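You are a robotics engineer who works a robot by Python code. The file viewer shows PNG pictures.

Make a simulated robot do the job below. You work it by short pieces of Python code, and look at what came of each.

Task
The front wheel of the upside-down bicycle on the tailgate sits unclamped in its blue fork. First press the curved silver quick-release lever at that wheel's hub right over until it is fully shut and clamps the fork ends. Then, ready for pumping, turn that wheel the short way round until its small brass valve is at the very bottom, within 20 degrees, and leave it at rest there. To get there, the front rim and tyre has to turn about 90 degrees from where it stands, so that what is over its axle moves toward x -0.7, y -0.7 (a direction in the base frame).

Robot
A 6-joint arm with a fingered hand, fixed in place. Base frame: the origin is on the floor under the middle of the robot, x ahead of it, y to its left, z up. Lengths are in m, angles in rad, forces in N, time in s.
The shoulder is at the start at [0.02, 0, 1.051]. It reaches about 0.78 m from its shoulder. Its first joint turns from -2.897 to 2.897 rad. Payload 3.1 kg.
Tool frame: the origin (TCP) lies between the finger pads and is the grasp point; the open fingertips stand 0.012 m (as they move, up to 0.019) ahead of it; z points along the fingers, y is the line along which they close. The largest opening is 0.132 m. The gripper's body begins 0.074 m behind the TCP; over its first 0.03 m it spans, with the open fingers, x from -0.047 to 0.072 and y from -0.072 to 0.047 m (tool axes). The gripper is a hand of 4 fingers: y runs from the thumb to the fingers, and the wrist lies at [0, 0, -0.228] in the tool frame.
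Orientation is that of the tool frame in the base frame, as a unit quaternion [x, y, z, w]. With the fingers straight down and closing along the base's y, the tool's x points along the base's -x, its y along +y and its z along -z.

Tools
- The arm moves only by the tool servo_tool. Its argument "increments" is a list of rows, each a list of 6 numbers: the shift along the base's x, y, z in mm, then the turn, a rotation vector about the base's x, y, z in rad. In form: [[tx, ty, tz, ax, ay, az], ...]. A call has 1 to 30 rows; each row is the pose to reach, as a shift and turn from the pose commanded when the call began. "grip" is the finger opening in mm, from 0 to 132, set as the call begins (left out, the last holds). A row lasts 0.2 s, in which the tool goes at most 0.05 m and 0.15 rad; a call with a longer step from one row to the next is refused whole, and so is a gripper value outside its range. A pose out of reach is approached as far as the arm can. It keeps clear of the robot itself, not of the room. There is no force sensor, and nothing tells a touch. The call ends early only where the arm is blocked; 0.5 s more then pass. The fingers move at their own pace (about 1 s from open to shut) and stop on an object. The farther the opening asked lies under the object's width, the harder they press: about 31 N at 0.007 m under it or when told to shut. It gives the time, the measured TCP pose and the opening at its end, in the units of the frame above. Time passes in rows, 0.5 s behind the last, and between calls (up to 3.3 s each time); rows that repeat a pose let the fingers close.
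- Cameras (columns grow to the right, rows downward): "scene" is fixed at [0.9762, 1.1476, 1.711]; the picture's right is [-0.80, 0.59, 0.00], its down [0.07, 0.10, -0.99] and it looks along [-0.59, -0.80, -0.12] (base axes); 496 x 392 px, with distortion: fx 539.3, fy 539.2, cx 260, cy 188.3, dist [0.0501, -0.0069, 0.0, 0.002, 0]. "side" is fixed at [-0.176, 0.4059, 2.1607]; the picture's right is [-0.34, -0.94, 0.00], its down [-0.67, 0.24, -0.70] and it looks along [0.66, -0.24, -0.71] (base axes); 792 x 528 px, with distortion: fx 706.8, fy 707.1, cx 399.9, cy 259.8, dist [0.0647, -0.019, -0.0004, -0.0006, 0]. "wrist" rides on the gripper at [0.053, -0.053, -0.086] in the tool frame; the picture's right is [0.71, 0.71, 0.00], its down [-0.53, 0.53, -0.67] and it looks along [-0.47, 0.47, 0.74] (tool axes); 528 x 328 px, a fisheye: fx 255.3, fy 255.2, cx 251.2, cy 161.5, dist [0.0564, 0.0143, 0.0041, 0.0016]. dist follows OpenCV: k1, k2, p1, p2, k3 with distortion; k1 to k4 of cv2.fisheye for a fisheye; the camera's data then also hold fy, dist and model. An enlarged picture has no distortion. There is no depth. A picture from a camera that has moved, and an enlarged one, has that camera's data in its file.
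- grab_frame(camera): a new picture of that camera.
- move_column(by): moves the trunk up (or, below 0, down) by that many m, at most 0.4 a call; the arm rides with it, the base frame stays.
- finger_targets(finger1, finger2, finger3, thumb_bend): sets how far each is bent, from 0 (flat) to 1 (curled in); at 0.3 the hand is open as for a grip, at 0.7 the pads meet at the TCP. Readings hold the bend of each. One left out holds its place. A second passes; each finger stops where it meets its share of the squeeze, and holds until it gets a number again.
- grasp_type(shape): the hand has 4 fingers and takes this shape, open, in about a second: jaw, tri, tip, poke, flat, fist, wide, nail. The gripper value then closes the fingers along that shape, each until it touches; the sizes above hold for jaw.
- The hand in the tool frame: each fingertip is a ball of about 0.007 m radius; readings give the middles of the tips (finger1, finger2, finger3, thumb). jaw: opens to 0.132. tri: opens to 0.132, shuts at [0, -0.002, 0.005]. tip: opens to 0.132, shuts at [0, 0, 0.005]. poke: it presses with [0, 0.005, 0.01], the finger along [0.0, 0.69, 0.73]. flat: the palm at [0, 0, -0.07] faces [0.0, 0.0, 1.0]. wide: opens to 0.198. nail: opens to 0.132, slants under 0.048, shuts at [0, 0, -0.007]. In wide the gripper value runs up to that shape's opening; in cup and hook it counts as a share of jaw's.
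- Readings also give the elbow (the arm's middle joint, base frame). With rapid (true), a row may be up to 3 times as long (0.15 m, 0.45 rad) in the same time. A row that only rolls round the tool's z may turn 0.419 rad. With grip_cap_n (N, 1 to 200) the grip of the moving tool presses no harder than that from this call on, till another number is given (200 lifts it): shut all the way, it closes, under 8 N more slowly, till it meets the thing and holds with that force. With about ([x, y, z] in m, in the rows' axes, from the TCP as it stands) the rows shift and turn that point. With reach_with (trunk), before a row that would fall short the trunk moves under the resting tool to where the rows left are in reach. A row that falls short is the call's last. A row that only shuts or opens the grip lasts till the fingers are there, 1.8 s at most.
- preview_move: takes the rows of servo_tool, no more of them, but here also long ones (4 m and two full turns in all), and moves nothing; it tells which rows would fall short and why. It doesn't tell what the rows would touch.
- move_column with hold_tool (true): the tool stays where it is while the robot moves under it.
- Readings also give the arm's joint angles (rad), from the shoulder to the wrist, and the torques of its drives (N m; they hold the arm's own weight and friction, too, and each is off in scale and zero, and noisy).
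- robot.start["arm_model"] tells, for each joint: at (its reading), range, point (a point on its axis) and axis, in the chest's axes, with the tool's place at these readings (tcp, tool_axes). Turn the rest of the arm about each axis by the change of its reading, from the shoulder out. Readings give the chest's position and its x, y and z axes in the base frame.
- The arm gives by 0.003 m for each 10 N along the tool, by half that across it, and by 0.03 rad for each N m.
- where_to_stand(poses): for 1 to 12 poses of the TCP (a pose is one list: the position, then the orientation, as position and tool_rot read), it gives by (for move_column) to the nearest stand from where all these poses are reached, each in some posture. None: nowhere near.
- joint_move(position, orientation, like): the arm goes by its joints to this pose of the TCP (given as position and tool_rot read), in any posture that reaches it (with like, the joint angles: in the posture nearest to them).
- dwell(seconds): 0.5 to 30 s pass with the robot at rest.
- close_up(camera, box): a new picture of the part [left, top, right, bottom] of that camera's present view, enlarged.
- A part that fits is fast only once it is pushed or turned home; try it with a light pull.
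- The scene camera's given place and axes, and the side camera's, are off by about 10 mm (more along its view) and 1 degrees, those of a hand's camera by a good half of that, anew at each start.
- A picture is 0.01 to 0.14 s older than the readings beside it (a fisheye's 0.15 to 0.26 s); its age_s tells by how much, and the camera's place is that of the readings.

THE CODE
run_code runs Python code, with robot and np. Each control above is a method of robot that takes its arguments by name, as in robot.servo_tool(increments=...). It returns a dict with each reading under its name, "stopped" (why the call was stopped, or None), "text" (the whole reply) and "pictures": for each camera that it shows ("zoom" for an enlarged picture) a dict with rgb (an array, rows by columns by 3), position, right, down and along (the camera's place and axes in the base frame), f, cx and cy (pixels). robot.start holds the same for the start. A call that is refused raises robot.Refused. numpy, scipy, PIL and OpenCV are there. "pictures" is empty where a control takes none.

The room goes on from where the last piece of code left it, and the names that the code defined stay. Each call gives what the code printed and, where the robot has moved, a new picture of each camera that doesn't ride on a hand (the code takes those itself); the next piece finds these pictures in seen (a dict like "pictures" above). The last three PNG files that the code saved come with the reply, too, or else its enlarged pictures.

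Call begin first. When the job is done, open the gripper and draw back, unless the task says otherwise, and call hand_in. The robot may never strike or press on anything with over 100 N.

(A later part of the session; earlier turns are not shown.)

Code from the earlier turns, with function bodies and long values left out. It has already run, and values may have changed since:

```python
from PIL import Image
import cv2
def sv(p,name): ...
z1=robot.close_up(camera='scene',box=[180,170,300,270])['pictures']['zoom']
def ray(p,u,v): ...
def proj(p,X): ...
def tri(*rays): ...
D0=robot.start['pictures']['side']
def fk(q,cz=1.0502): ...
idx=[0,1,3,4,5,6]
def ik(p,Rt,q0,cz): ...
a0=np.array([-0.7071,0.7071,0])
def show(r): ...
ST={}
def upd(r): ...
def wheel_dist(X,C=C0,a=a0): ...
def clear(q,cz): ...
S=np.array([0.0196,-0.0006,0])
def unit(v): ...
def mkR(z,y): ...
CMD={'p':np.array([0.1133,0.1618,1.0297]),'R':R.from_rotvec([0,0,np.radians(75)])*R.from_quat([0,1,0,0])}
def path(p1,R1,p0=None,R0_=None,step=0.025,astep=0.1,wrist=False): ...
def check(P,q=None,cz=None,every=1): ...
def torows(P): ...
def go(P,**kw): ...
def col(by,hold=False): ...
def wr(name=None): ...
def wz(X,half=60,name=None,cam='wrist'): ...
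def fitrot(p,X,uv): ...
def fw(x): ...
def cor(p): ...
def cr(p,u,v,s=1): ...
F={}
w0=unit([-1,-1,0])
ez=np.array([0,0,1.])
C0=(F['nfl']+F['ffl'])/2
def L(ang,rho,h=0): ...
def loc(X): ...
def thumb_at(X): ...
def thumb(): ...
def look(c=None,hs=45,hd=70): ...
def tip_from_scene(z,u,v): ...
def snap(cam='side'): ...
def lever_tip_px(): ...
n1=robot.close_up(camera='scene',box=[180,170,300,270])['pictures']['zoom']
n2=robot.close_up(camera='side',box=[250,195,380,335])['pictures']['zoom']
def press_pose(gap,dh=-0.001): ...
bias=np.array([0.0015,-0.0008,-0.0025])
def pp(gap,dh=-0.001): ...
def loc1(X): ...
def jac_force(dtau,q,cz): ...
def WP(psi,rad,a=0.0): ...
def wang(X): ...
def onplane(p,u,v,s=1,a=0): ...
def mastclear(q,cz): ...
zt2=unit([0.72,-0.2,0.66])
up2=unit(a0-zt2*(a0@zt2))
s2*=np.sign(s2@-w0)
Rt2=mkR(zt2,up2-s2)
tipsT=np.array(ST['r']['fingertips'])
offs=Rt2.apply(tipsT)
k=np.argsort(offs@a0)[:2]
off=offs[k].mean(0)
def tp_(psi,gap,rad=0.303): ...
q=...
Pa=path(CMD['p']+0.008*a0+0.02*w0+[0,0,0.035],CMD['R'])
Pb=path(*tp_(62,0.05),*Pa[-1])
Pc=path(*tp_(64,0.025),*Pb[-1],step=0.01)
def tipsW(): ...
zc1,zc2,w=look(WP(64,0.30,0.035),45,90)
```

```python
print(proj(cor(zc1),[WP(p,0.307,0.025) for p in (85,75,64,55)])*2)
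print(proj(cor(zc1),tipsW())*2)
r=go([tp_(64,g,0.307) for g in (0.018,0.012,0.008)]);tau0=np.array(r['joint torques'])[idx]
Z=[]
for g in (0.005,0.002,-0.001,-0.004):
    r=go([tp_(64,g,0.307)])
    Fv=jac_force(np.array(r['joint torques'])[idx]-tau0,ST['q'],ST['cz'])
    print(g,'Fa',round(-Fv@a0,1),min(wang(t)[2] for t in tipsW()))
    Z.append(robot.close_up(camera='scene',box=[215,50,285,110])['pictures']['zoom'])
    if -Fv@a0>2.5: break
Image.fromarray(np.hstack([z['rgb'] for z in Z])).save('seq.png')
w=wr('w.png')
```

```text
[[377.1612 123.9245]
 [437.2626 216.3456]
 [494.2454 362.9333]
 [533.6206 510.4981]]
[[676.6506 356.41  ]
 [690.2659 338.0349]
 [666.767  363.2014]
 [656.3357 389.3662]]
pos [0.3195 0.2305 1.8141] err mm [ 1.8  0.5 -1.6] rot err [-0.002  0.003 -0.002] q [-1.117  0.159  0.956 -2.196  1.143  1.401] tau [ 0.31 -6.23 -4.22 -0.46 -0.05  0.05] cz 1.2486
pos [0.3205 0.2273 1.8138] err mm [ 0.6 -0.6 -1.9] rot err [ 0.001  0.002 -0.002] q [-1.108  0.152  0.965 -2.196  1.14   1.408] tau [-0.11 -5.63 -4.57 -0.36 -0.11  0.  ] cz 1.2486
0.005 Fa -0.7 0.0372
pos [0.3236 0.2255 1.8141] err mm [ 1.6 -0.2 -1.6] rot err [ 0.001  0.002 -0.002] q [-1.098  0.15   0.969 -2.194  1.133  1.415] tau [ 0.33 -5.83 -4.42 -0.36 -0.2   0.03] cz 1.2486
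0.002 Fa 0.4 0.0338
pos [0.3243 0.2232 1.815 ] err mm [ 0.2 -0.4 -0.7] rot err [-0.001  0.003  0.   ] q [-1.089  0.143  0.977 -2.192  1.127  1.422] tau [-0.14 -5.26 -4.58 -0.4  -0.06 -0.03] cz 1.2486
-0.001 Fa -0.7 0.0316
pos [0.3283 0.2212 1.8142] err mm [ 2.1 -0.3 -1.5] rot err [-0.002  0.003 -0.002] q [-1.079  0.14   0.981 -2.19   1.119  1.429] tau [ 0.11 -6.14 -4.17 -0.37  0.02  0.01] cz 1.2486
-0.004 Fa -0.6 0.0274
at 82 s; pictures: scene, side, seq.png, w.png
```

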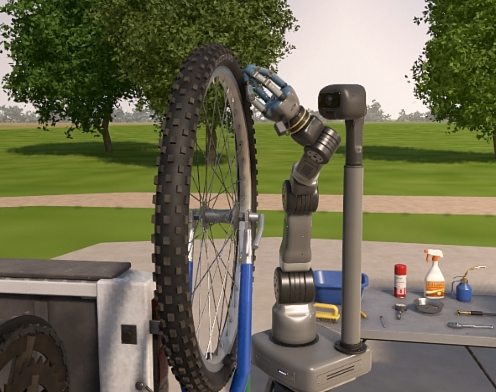

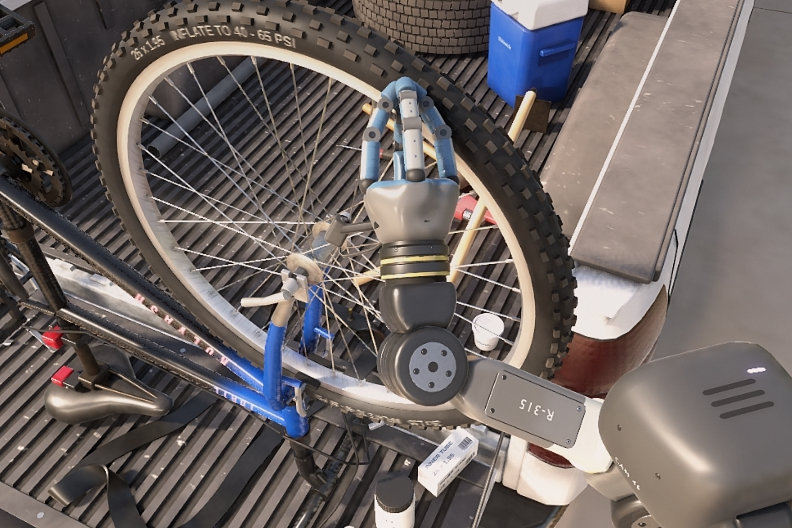

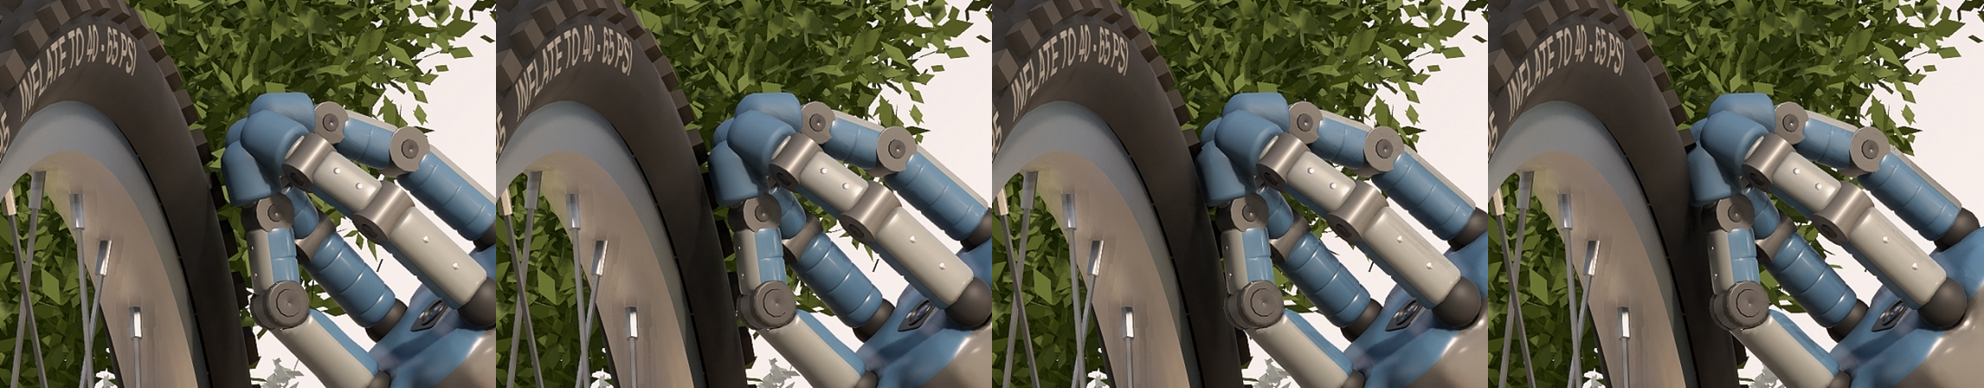

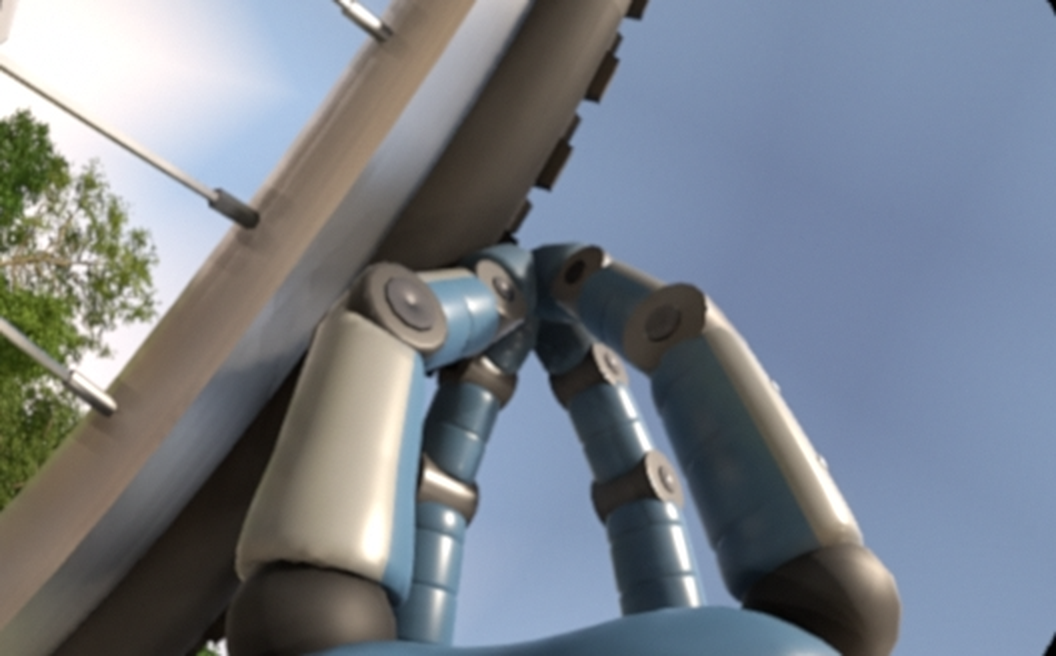

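```python
Z=[]
for g in (-0.006,-0.008,-0.010,-0.012):
    r=go([tp_(64,g,0.307)])
    Fv=jac_force(np.array(r['joint torques'])[idx]-tau0,ST['q'],ST['cz'])
    print(g,'Fa',round(-Fv@a0,1),Fv.round(1),min(wang(t)[2] for t in tipsW()))
    Z.append(robot.close_up(camera='scene',box=[215,50,285,110])['pictures']['zoom'])
    if -Fv@a0>2.0: break
G0=g
Image.fromarray(np.hstack([z['rgb'] for z in Z])).save('seq.png')
w=wr('w.png')
```

```text
pos [0.3284 0.2212 1.8141] err mm [ 0.8  1.1 -1.6] rot err [-0.001  0.003  0.   ] q [-1.075  0.14   0.983 -2.19   1.117  1.431] tau [ 0.86 -6.15 -4.19 -0.21  0.07  0.01] cz 1.2486
-0.006 Fa 1.6 [ 1.5 -0.7 -0.1] 0.0273
pos [0.329  0.2212 1.8133] err mm [-0.   2.5 -2.4] rot err [-0.006  0.001  0.001] q [-1.068  0.131  0.995 -2.19   1.114  1.44 ] tau [ 1.6  -6.65 -4.62 -0.11  0.36  0.02] cz 1.2488
-0.008 Fa 3.6 [ 3.  -2.2  0.6] 0.0275
at 83 s; pictures: scene, side, seq.png, w.png
```

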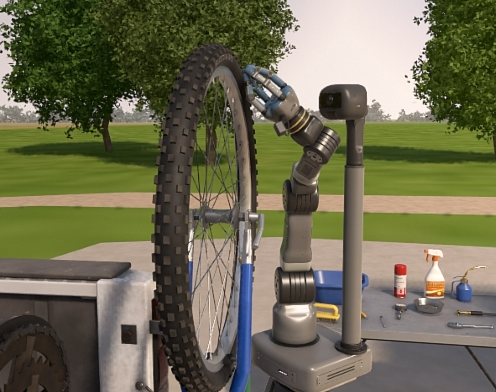

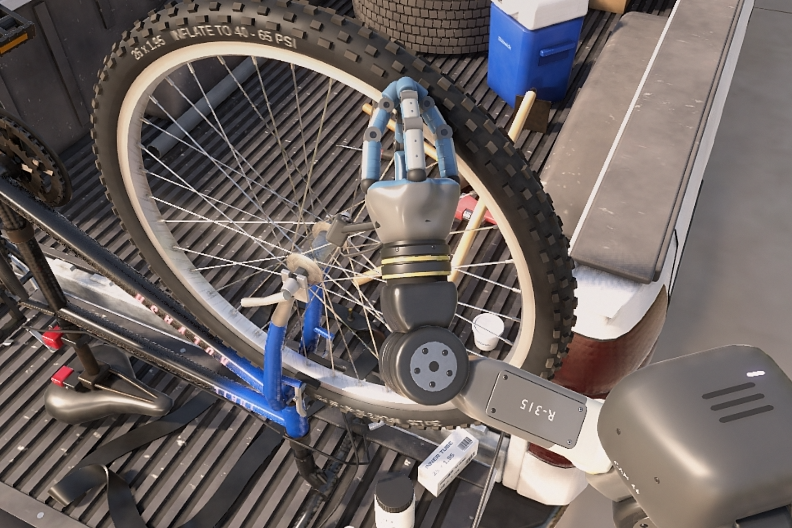

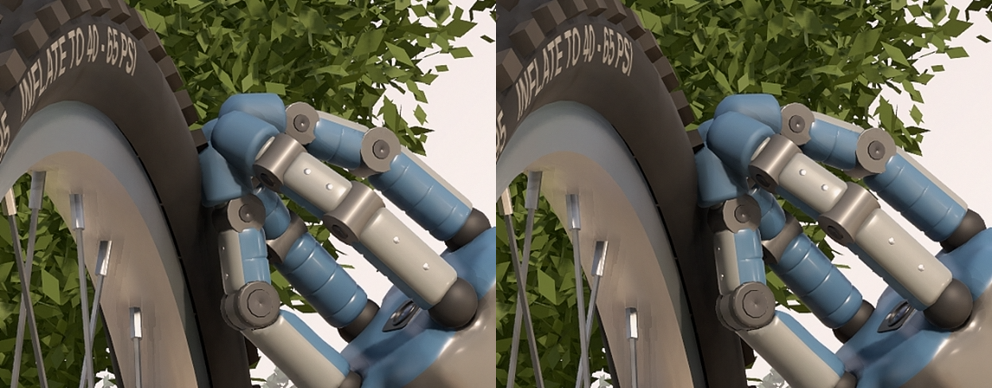

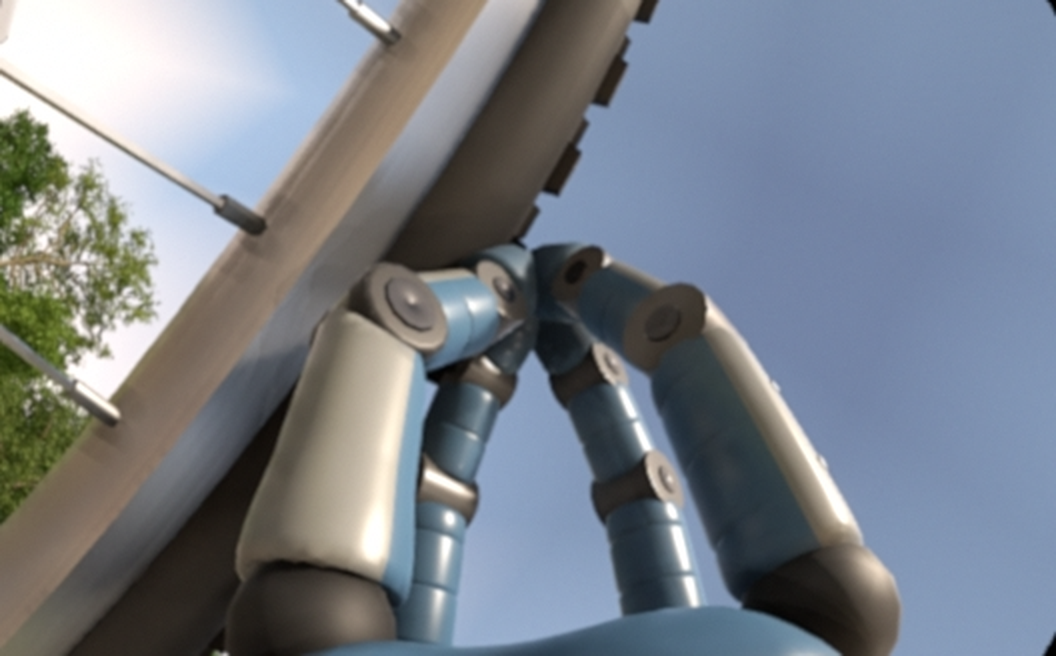

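```python
def drag(p0,p1,g,seg=10):
    n=int(np.ceil(abs(p1-p0)/seg));ps=np.linspace(p0,p1,n+1)
    for A,B in zip(ps[:-1],ps[1:]):
        s=np.linspace(0,1,9)[1:];s=s*s*(3-2*s)
        r=go([tp_(A+(B-A)*t,g,0.307) for t in s])
        Fa=r['joint torques'][0]/((ST['p']-S)@-w0)
        print('psi',B,'g',round(g,4),'Fa',round(Fa,1),'a',min(wang(t)[2] for t in tipsW()))
        if r['stopped'] or Fa>8: return g,B
        g+=float(np.clip((Fa-3.0)*0.0005,-0.0015,0.002))
    return g,B
G,PS=drag(64,34,-0.0075)
zc1,zc2,w=look(WP(34,0.30,0.035),45,90)
```

```text
pos [0.2948 0.1871 1.7859] err mm [-1.5  0.5 -2.2] rot err [-0.001  0.003  0.   ] q [-1.121 -0.099  1.377 -2.246  1.244  1.539] tau [ 0.53 -3.83 -5.26 -0.07  0.44 -0.03] cz 1.2488
psi 54.0 g -0.0075 Fa 1.6 a 0.0276
pos [0.266  0.16   1.7509] err mm [-2.2  2.5 -2.1] rot err [-0.006  0.004  0.001] q [-1.18  -0.279  1.682 -2.276  1.368  1.599] tau [ 0.95 -2.96 -5.38 -0.11  0.49  0.01] cz 1.2473
psi 44.0 g -0.0082 Fa 3.3 a 0.0288
pos [0.2433 0.1363 1.71  ] err mm [-1.   2.5 -1.4] rot err [-0.006  0.003  0.003] q [-1.25  -0.421  1.944 -2.292  1.499  1.646] tau [ 0.61 -2.36 -5.63 -0.16  0.69 -0.05] cz 1.2473
psi 34.0 g -0.008 Fa 2.4 a 0.0281
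at 89 s; pictures: scene, side, c1.png, c2.png, w.png
```

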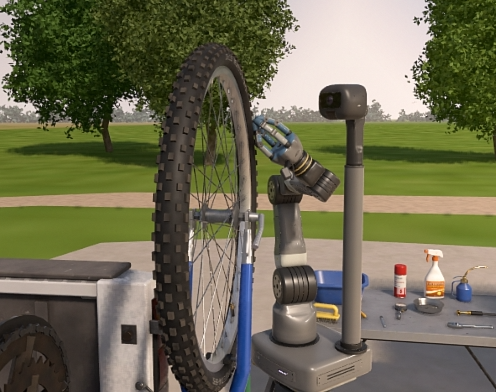

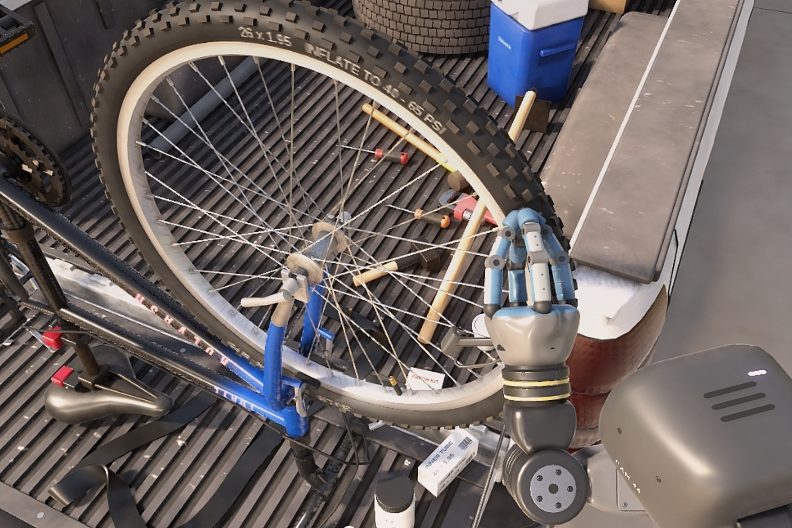

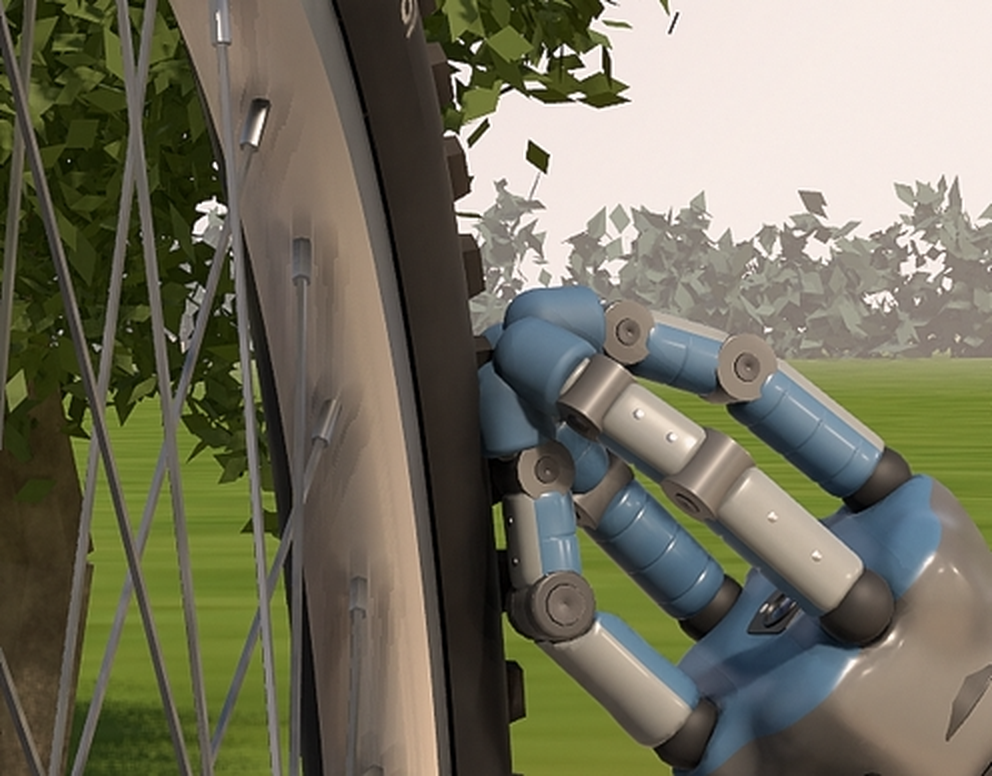

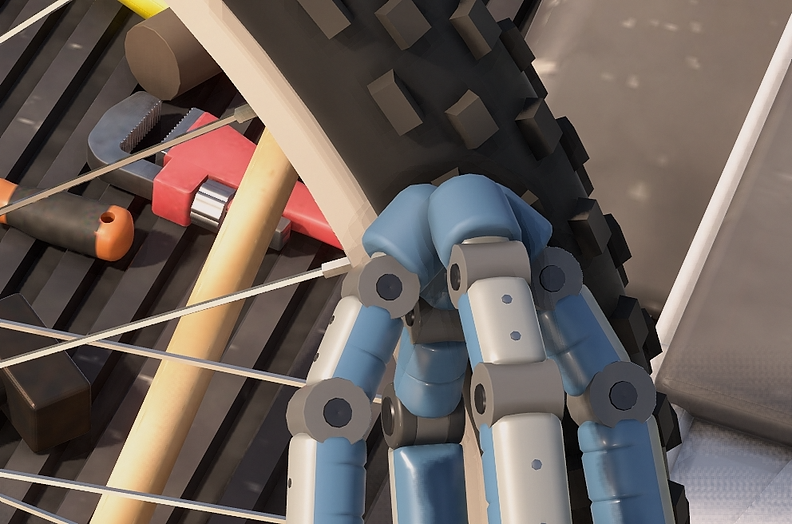

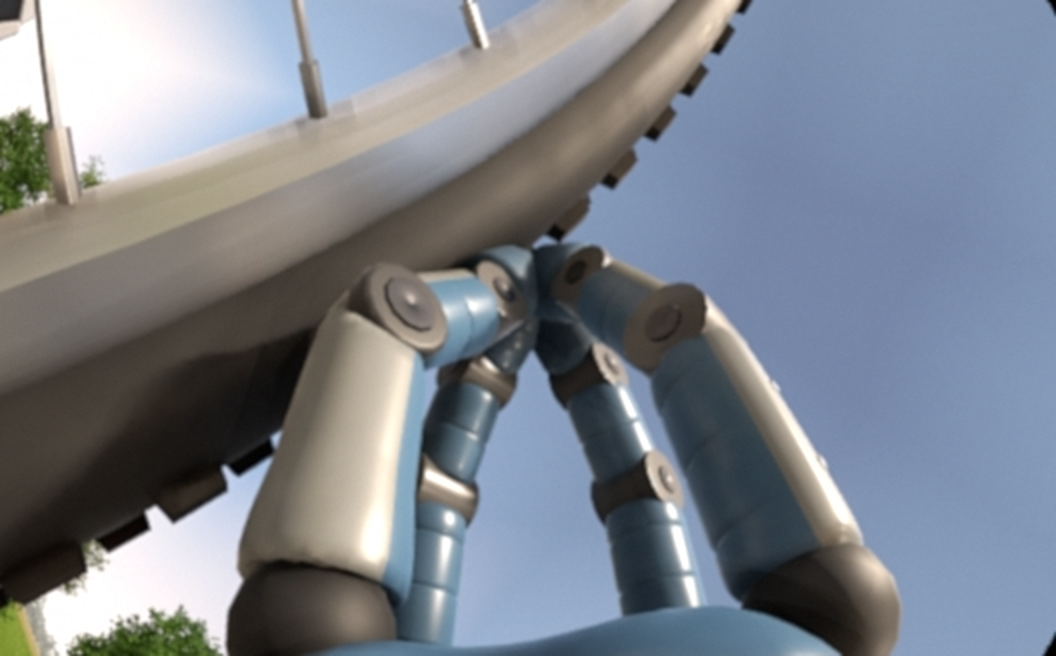

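```python
print('valve',wang(onplane(D0,391,377)))
r=go([tp_(34,g,0.307) for g in (-0.006,-0.003,0.002,0.008,0.012)]+[tp_(a,0.012,0.307) for a in np.linspace(34,64,9)[1:]])
zv=wz(WP(-62,0.245),45,'v.png',cam='side')
def brass(z):
    im=z['rgb'].astype(np.uint8);hsv=cv2.cvtColor(im,cv2.COLOR_RGB2HSV)
    m=((hsv[...,0]>15)&(hsv[...,0]<32)&(hsv[...,1]>150)&(hsv[...,2]>70)).astype(np.uint8)
    m=cv2.morphologyEx(m,cv2.MORPH_CLOSE,np.ones((5,5),np.uint8))
    n,l,st,c=cv2.connectedComponentsWithStats(m)
    for i in range(1,n):
        if st[i,4]>60: print('blob',c[i].round(),st[i,4],wang(onplane(z,*c[i])))
brass(zv)
```

```text
valve (np.float64(-63.1), np.float64(0.2232), np.float64(0.0))
pos [0.3179 0.2334 1.8148] err mm [ 3.   0.6 -0.9] rot err [-0.002  0.002 -0.001] q [-1.127  0.168  0.942 -2.196  1.15   1.391] tau [-0.11 -5.71 -4.23 -0.39 -0.14  0.01] cz 1.2488
at 92 s; pictures: scene, side, v.png
```

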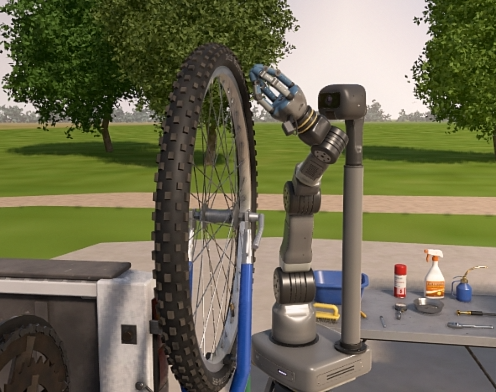

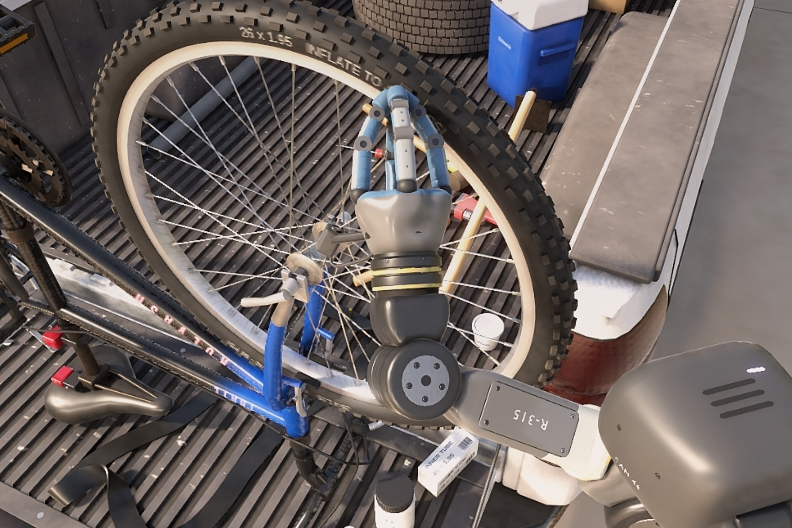

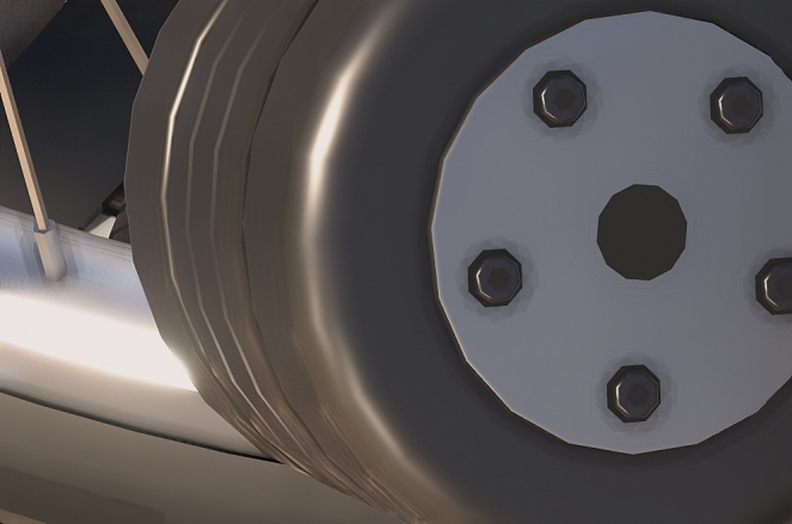

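```python
r=go([tp_(64,g,0.307) for g in (0.006,0.002,-0.001,-0.003,-0.005,-0.0065,-0.0075)])
print('Fa',r['joint torques'][0]/((ST['p']-S)@-w0))
G,PS=drag(64,36.5,-0.0078)
zv=wz(WP(-90,0.245),45,'v.png',cam='side');brass(zv)
zv2=wz(WP(-90,0.245),40,'v2.png',cam='scene');brass(zv2)
print(proj(cor(zv),[WP(-90,0.235),WP(-90,0.265)]),proj(cor(zv2),[WP(-90,0.235),WP(-90,0.265)])*2)
```

```text
pos [0.3288 0.2208 1.8128] err mm [ 0.1  1.8 -2.9] rot err [-0.004  0.003  0.001] q [-1.07   0.141  0.979 -2.189  1.112  1.433] tau [ 1.45 -6.45 -4.39 -0.1   0.29  0.05] cz 1.2492
Fa 3.864699708708986
pos [0.298  0.1914 1.789 ] err mm [-1.   2.5 -1.7] rot err [-0.003  0.001 -0.   ] q [-1.115 -0.08   1.347 -2.243  1.232  1.532] tau [ 0.52 -4.71 -4.61 -0.13  0.35  0.  ] cz 1.2485
psi 54.833333333333336 g -0.0078 Fa 1.6 a 0.0283
pos [0.2716 0.1639 1.7569] err mm [-1.3  2.1 -2.4] rot err [-0.003  0.001 -0.   ] q [-1.168 -0.25   1.632 -2.272  1.344  1.592] tau [ 0.85 -3.08 -5.61 -0.11  0.56  0.  ] cz 1.2485
psi 45.66666666666667 g -0.0085 Fa 2.9 a 0.0276
pos [0.2483 0.1414 1.7203] err mm [-1.8  2.5 -2.1] rot err [-0.003  0.002  0.003] q [-1.229 -0.386  1.88  -2.29   1.464  1.637] tau [ 0.53 -2.33 -5.28 -0.15  0.39 -0.03] cz 1.2485
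psi 36.5 g -0.0086 Fa 2.0 a 0.0281
blob [356. 214.] 1749 (np.float64(-92.5), np.float64(0.2292), np.float64(0.0))
blob [264. 173.] 221 (np.float64(-93.9), np.float64(0.2307), np.float64(0.0))
blob [278. 182.] 258 (np.float64(-89.3), np.float64(0.2406), np.float64(-0.0))
blob [478. 337.] 110 (np.float64(-50.6), np.float64(0.6025), np.float64(0.0))
[[410.7743 256.3613]
 [423.2714 359.5506]] [[550.8879 338.3719]
 [552.7049 520.0486]]
at 100 s; pictures: scene, side, v.png, v2.png
```

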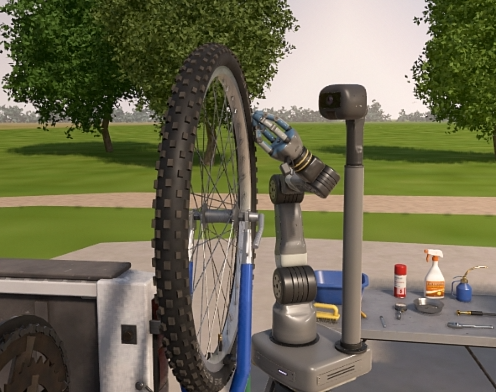

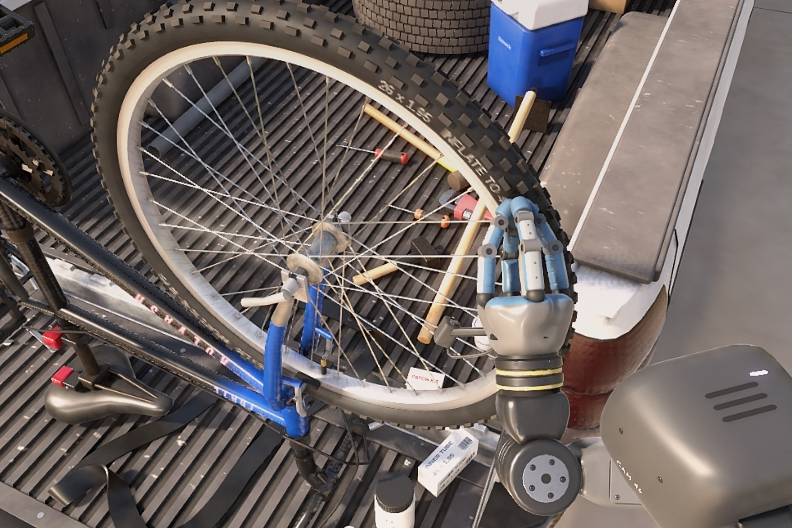

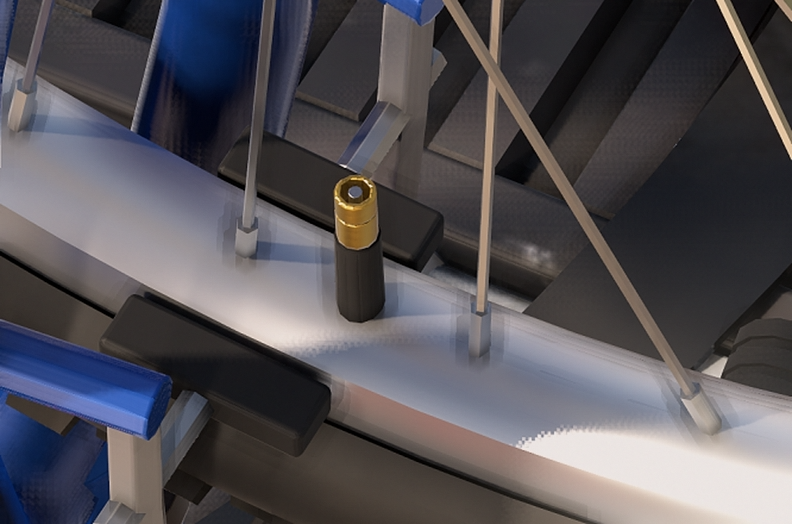

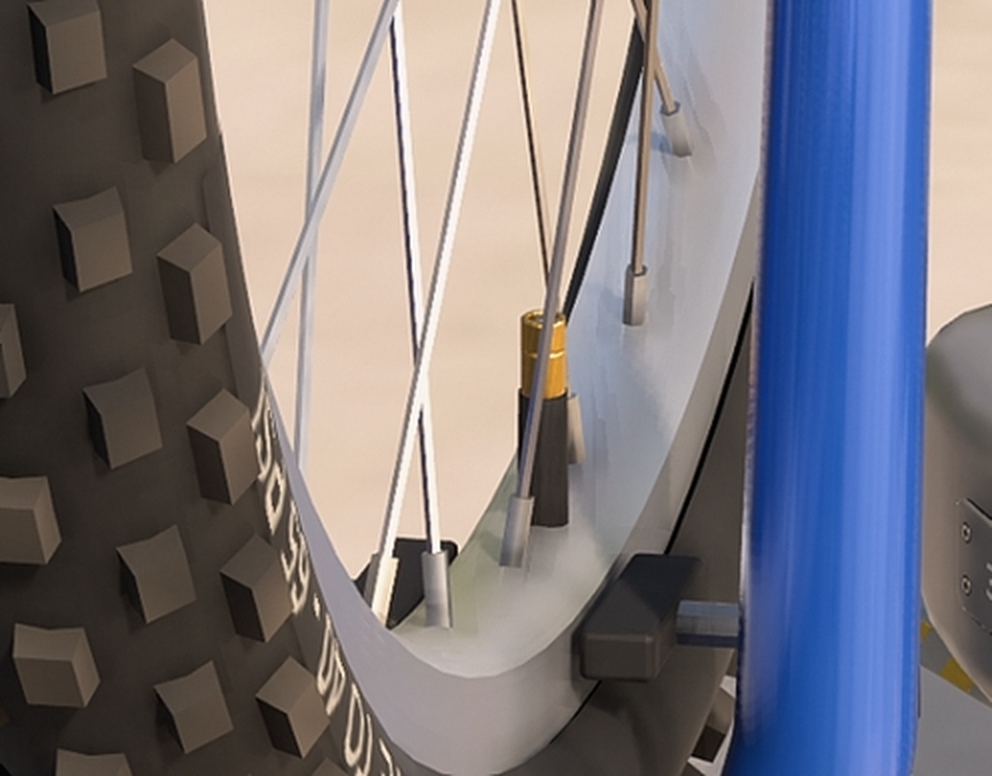

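```python
robot.dwell(seconds=1.0)
r=go([tp_(36.5,g,0.307) for g in (-0.007,-0.005,-0.003,0.0,0.005,0.012,0.02,0.03)])
Rend=mkR([0.55,0.62,0.55],CMD['R'].apply([0,1,0]))
Pe1=path(np.array([0.27,0.27,1.70]),mkR([0.68,0.05,0.73],CMD['R'].apply([0,1,0])))
Pe2=path(np.array([0.245,0.42,1.66]),Rend,*Pe1[-1])
q=ST['q']
for p,Rk in (Pe1+Pe2):
    q,e=ik(p,Rk.as_matrix(),q,ST['cz']);print(p.round(3),q[idx].round(2),round(e,3),clear(q,ST['cz']),mastclear(q,ST['cz']))
print(robot.preview_move(increments=torows(Pe1+Pe2))['text'])
```

```text
pos [0.2255 0.1642 1.7197] err mm [ 2.7 -2.  -2.7] rot err [ 0.     0.004 -0.   ] q [-1.386 -0.321  1.827 -2.295  1.593  1.545] tau [ 0.1  -2.19 -4.67 -0.44 -0.09  0.01] cz 1.2486
[0.232 0.187 1.718] [-1.35 -0.27  1.82 -2.32  1.55  1.6 ] 0.0 {'upper': 0.168, 'fore': 0.115, 'wrist': 0.046, 'fing': 0.02, 'cam': 0.075} 0.03
[0.242 0.208 1.713] [-1.32 -0.24  1.82 -2.34  1.5   1.65] 0.0 {'upper': 0.163, 'fore': 0.11, 'wrist': 0.051, 'fing': 0.026, 'cam': 0.08} 0.036
[0.251 0.228 1.709] [-1.28 -0.19  1.81 -2.37  1.45  1.7 ] 0.0 {'upper': 0.157, 'fore': 0.106, 'wrist': 0.056, 'fing': 0.033, 'cam': 0.085} 0.04
[0.261 0.249 1.704] [-1.25 -0.15  1.79 -2.41  1.4   1.76] 0.0 {'upper': 0.15, 'fore': 0.101, 'wrist': 0.06, 'fing': 0.04, 'cam': 0.09} 0.045
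[0.27 0.27 1.7 ] [-1.22 -0.11  1.77 -2.45  1.36  1.8 ] 0.0 {'upper': 0.142, 'fore': 0.097, 'wrist': 0.065, 'fing': 0.047, 'cam': 0.094} 0.05
[0.266 0.291 1.694] [-1.23 -0.11  1.79 -2.47  1.29  1.82] 0.0 {'upper': 0.142, 'fore': 0.099, 'wrist': 0.078, 'fing': 0.062, 'cam': 0.109} 0.048
[0.263 0.313 1.689] [-1.24 -0.1   1.79 -2.5   1.22  1.83] 0.0 {'upper': 0.142, 'fore': 0.1, 'wrist': 0.09, 'fing': 0.078, 'cam': 0.122} 0.047
[0.259 0.334 1.683] [-1.25 -0.1   1.79 -2.52  1.14  1.85] 0.0 {'upper': 0.141, 'fore': 0.101, 'wrist': 0.102, 'fing': 0.094, 'cam': 0.136} 0.046
[0.256 0.356 1.677] [-1.25 -0.09  1.78 -2.55  1.05  1.87] 0.0 {'upper': 0.139, 'fore': 0.101, 'wrist': 0.114, 'fing': 0.109, 'cam': 0.148} 0.046
[0.252 0.377 1.671] [-1.24 -0.08  1.76 -2.59  0.96  1.9 ] 0.0 {'upper': 0.137, 'fore': 0.1, 'wrist': 0.126, 'fing': 0.125, 'cam': 0.16} 0.046
[0.249 0.399 1.666] [-1.24 -0.06  1.73 -2.63  0.87  1.94] 0.0 {'upper': 0.134, 'fore': 0.099, 'wrist': 0.137, 'fing': 0.14, 'cam': 0.172} 0.047
[0.245 0.42  1.66 ] [-1.23 -0.04  1.7  -2.68  0.77  1.98] 0.0 {'upper': 0.13, 'fore': 0.098, 'wrist': 0.142, 'fing': 0.153, 'cam': 0.183} 0.048
every row is in reach
fingertips at the last pose, as now bent (base frame): [[0.248, 0.427, 1.659], [0.245, 0.424, 1.665], [0.251, 0.42, 1.662], [0.252, 0.422, 1.657]]
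at 103 s; pictures: scene, side
```

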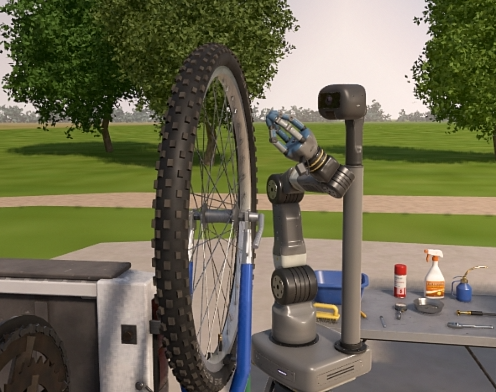

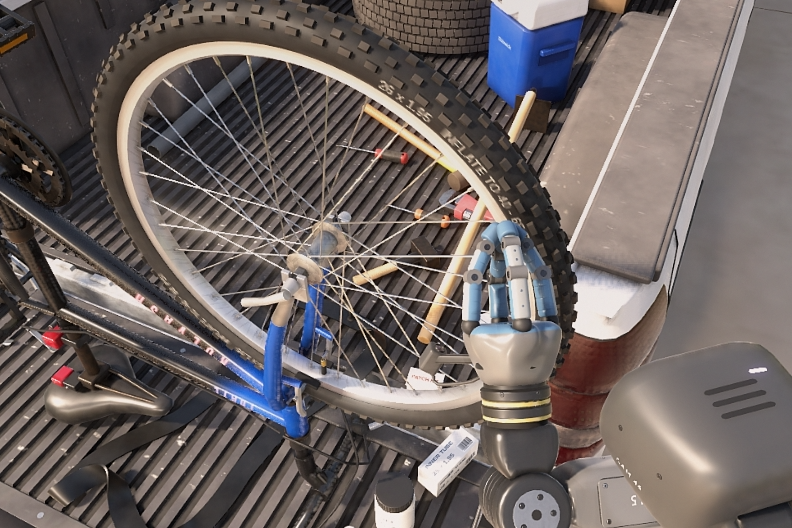

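```python
r=go(Pe1+Pe2)
r=go([(CMD['p'],CMD['R'])]*8,grip=132);print(r['grip_width'])
va=wz(WP(-90,0.245),45,None,cam='side');brass(va)
robot.dwell(seconds=10)
vb=wz(WP(-90,0.245),45,None,cam='side');brass(vb)
Image.fromarray(np.hstack([va['rgb'],vb['rgb']])).save('v.png')
e1=robot.close_up(camera='scene',box=[180,170,300,270])['pictures']['zoom']
e2=robot.close_up(camera='side',box=[250,195,380,335])['pictures']['zoom']
Image.fromarray(np.hstack([z1['rgb'],n1['rgb'],e1['rgb']])).save('cmp1.png')
Image.fromarray(np.hstack([n2['rgb'],e2['rgb']])).save('cmp2.png')
```

```text
pos [0.2463 0.42   1.6573] err mm [ 1.3  0.  -2.7] rot err [ 0.003  0.002 -0.004] q [-1.225 -0.045  1.71  -2.674  0.775  1.981] tau [ 0.18 -5.34 -5.82 -0.22  0.54  0.03] cz 1.2486
pos [0.2477 0.4203 1.6585] err mm [ 2.7  0.3 -1.5] rot err [0.001 0.002 0.002] q [-1.223 -0.042  1.705 -2.684  0.768  1.991] tau [ 0.02 -5.56 -5.71 -0.21  0.52  0.03] cz 1.2486
0.1314
blob [368. 183.] 65 (np.float64(-91.8), np.float64(0.2185), np.float64(0.0))
at 119 s; pictures: scene, side, v.png, cmp1.png, cmp2.png
```

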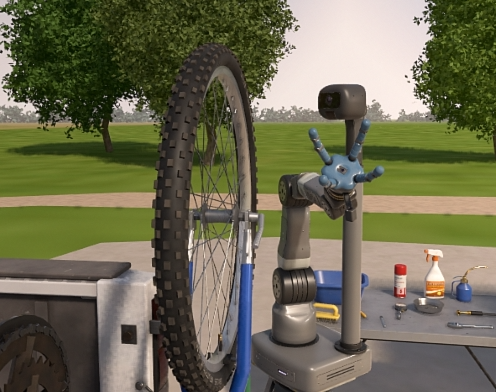

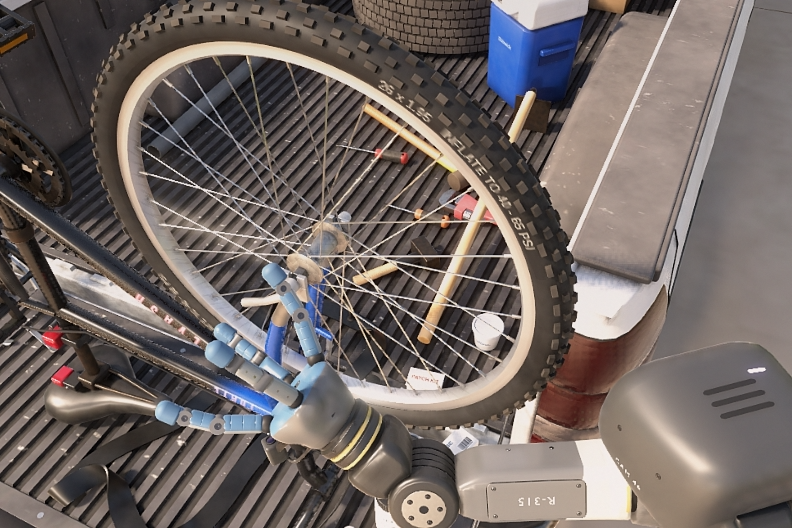

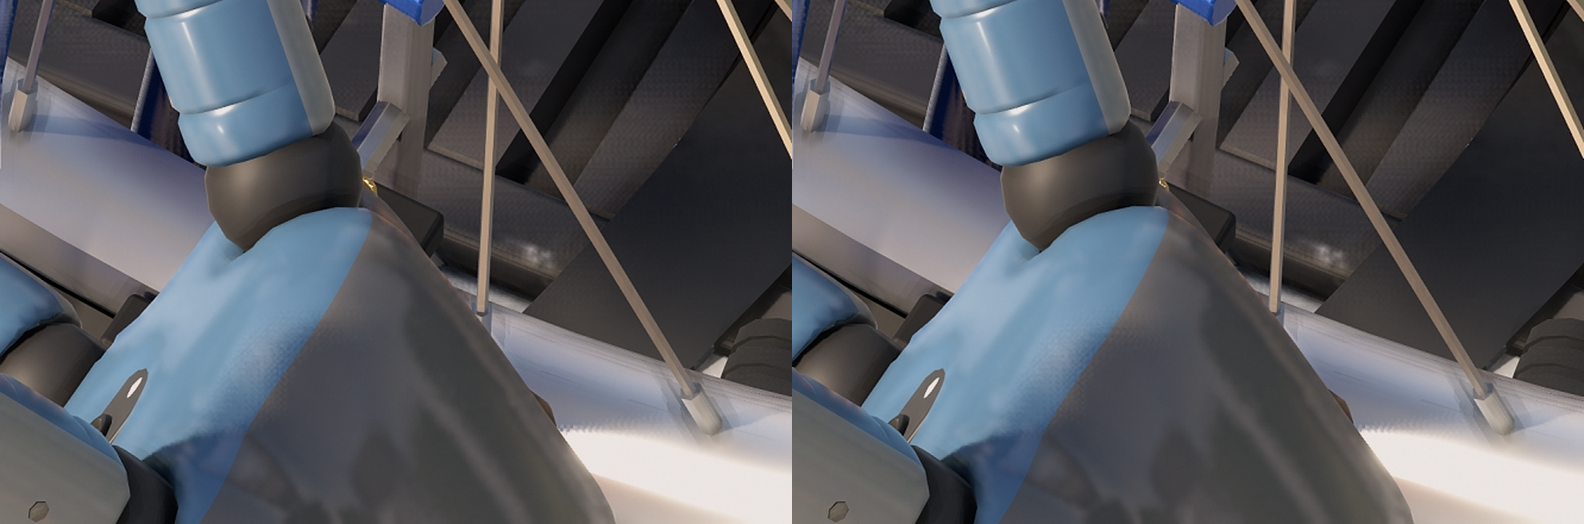

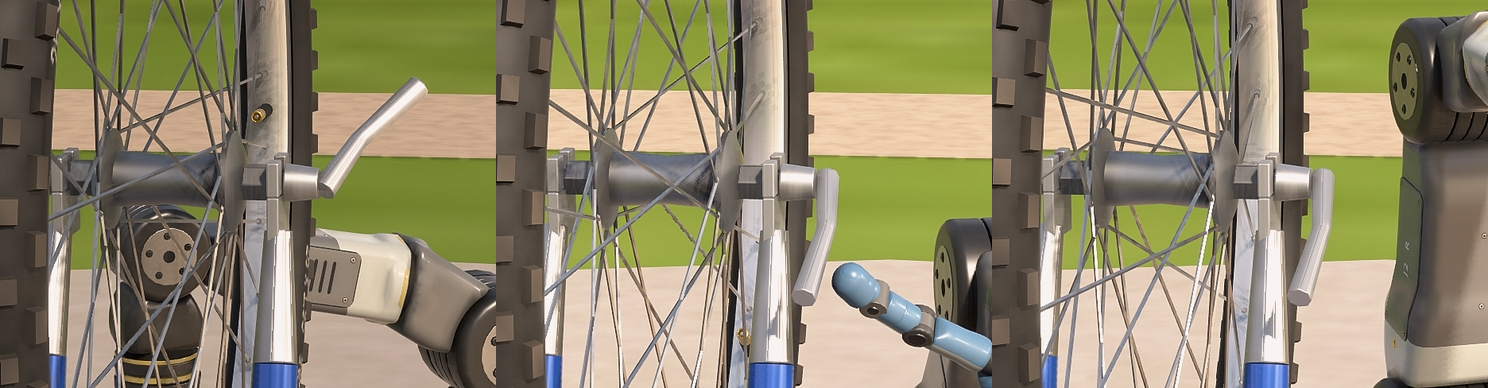

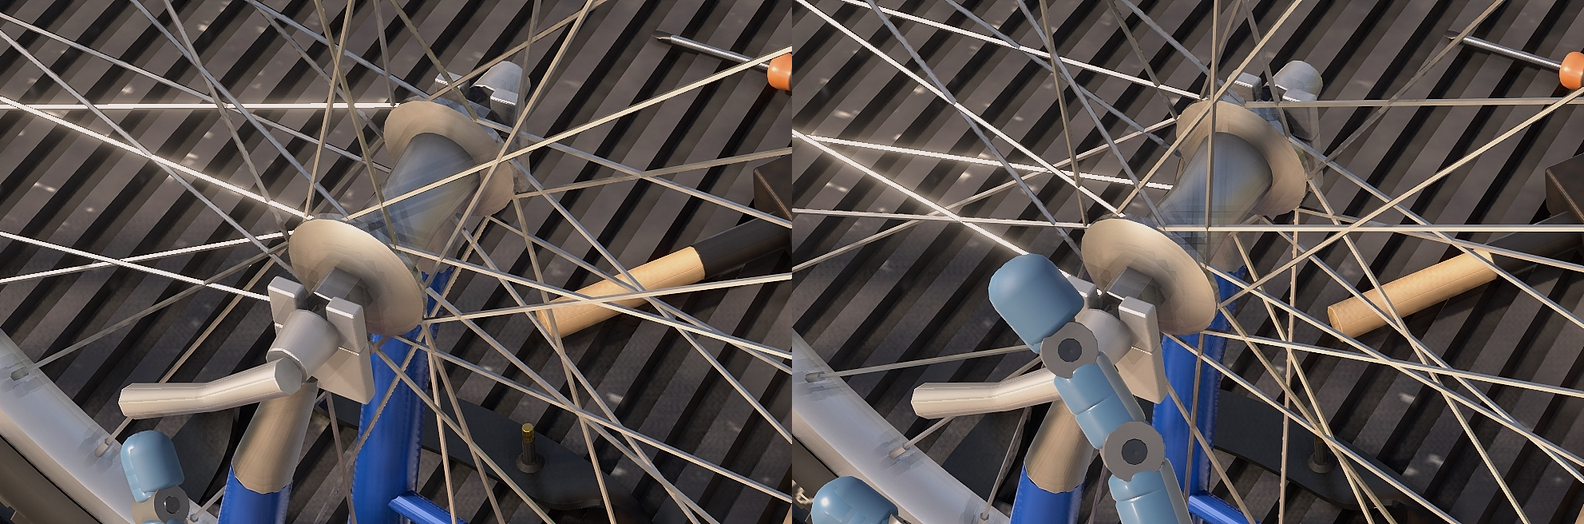

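Request:
hand_in()

```text
Handed in.
```

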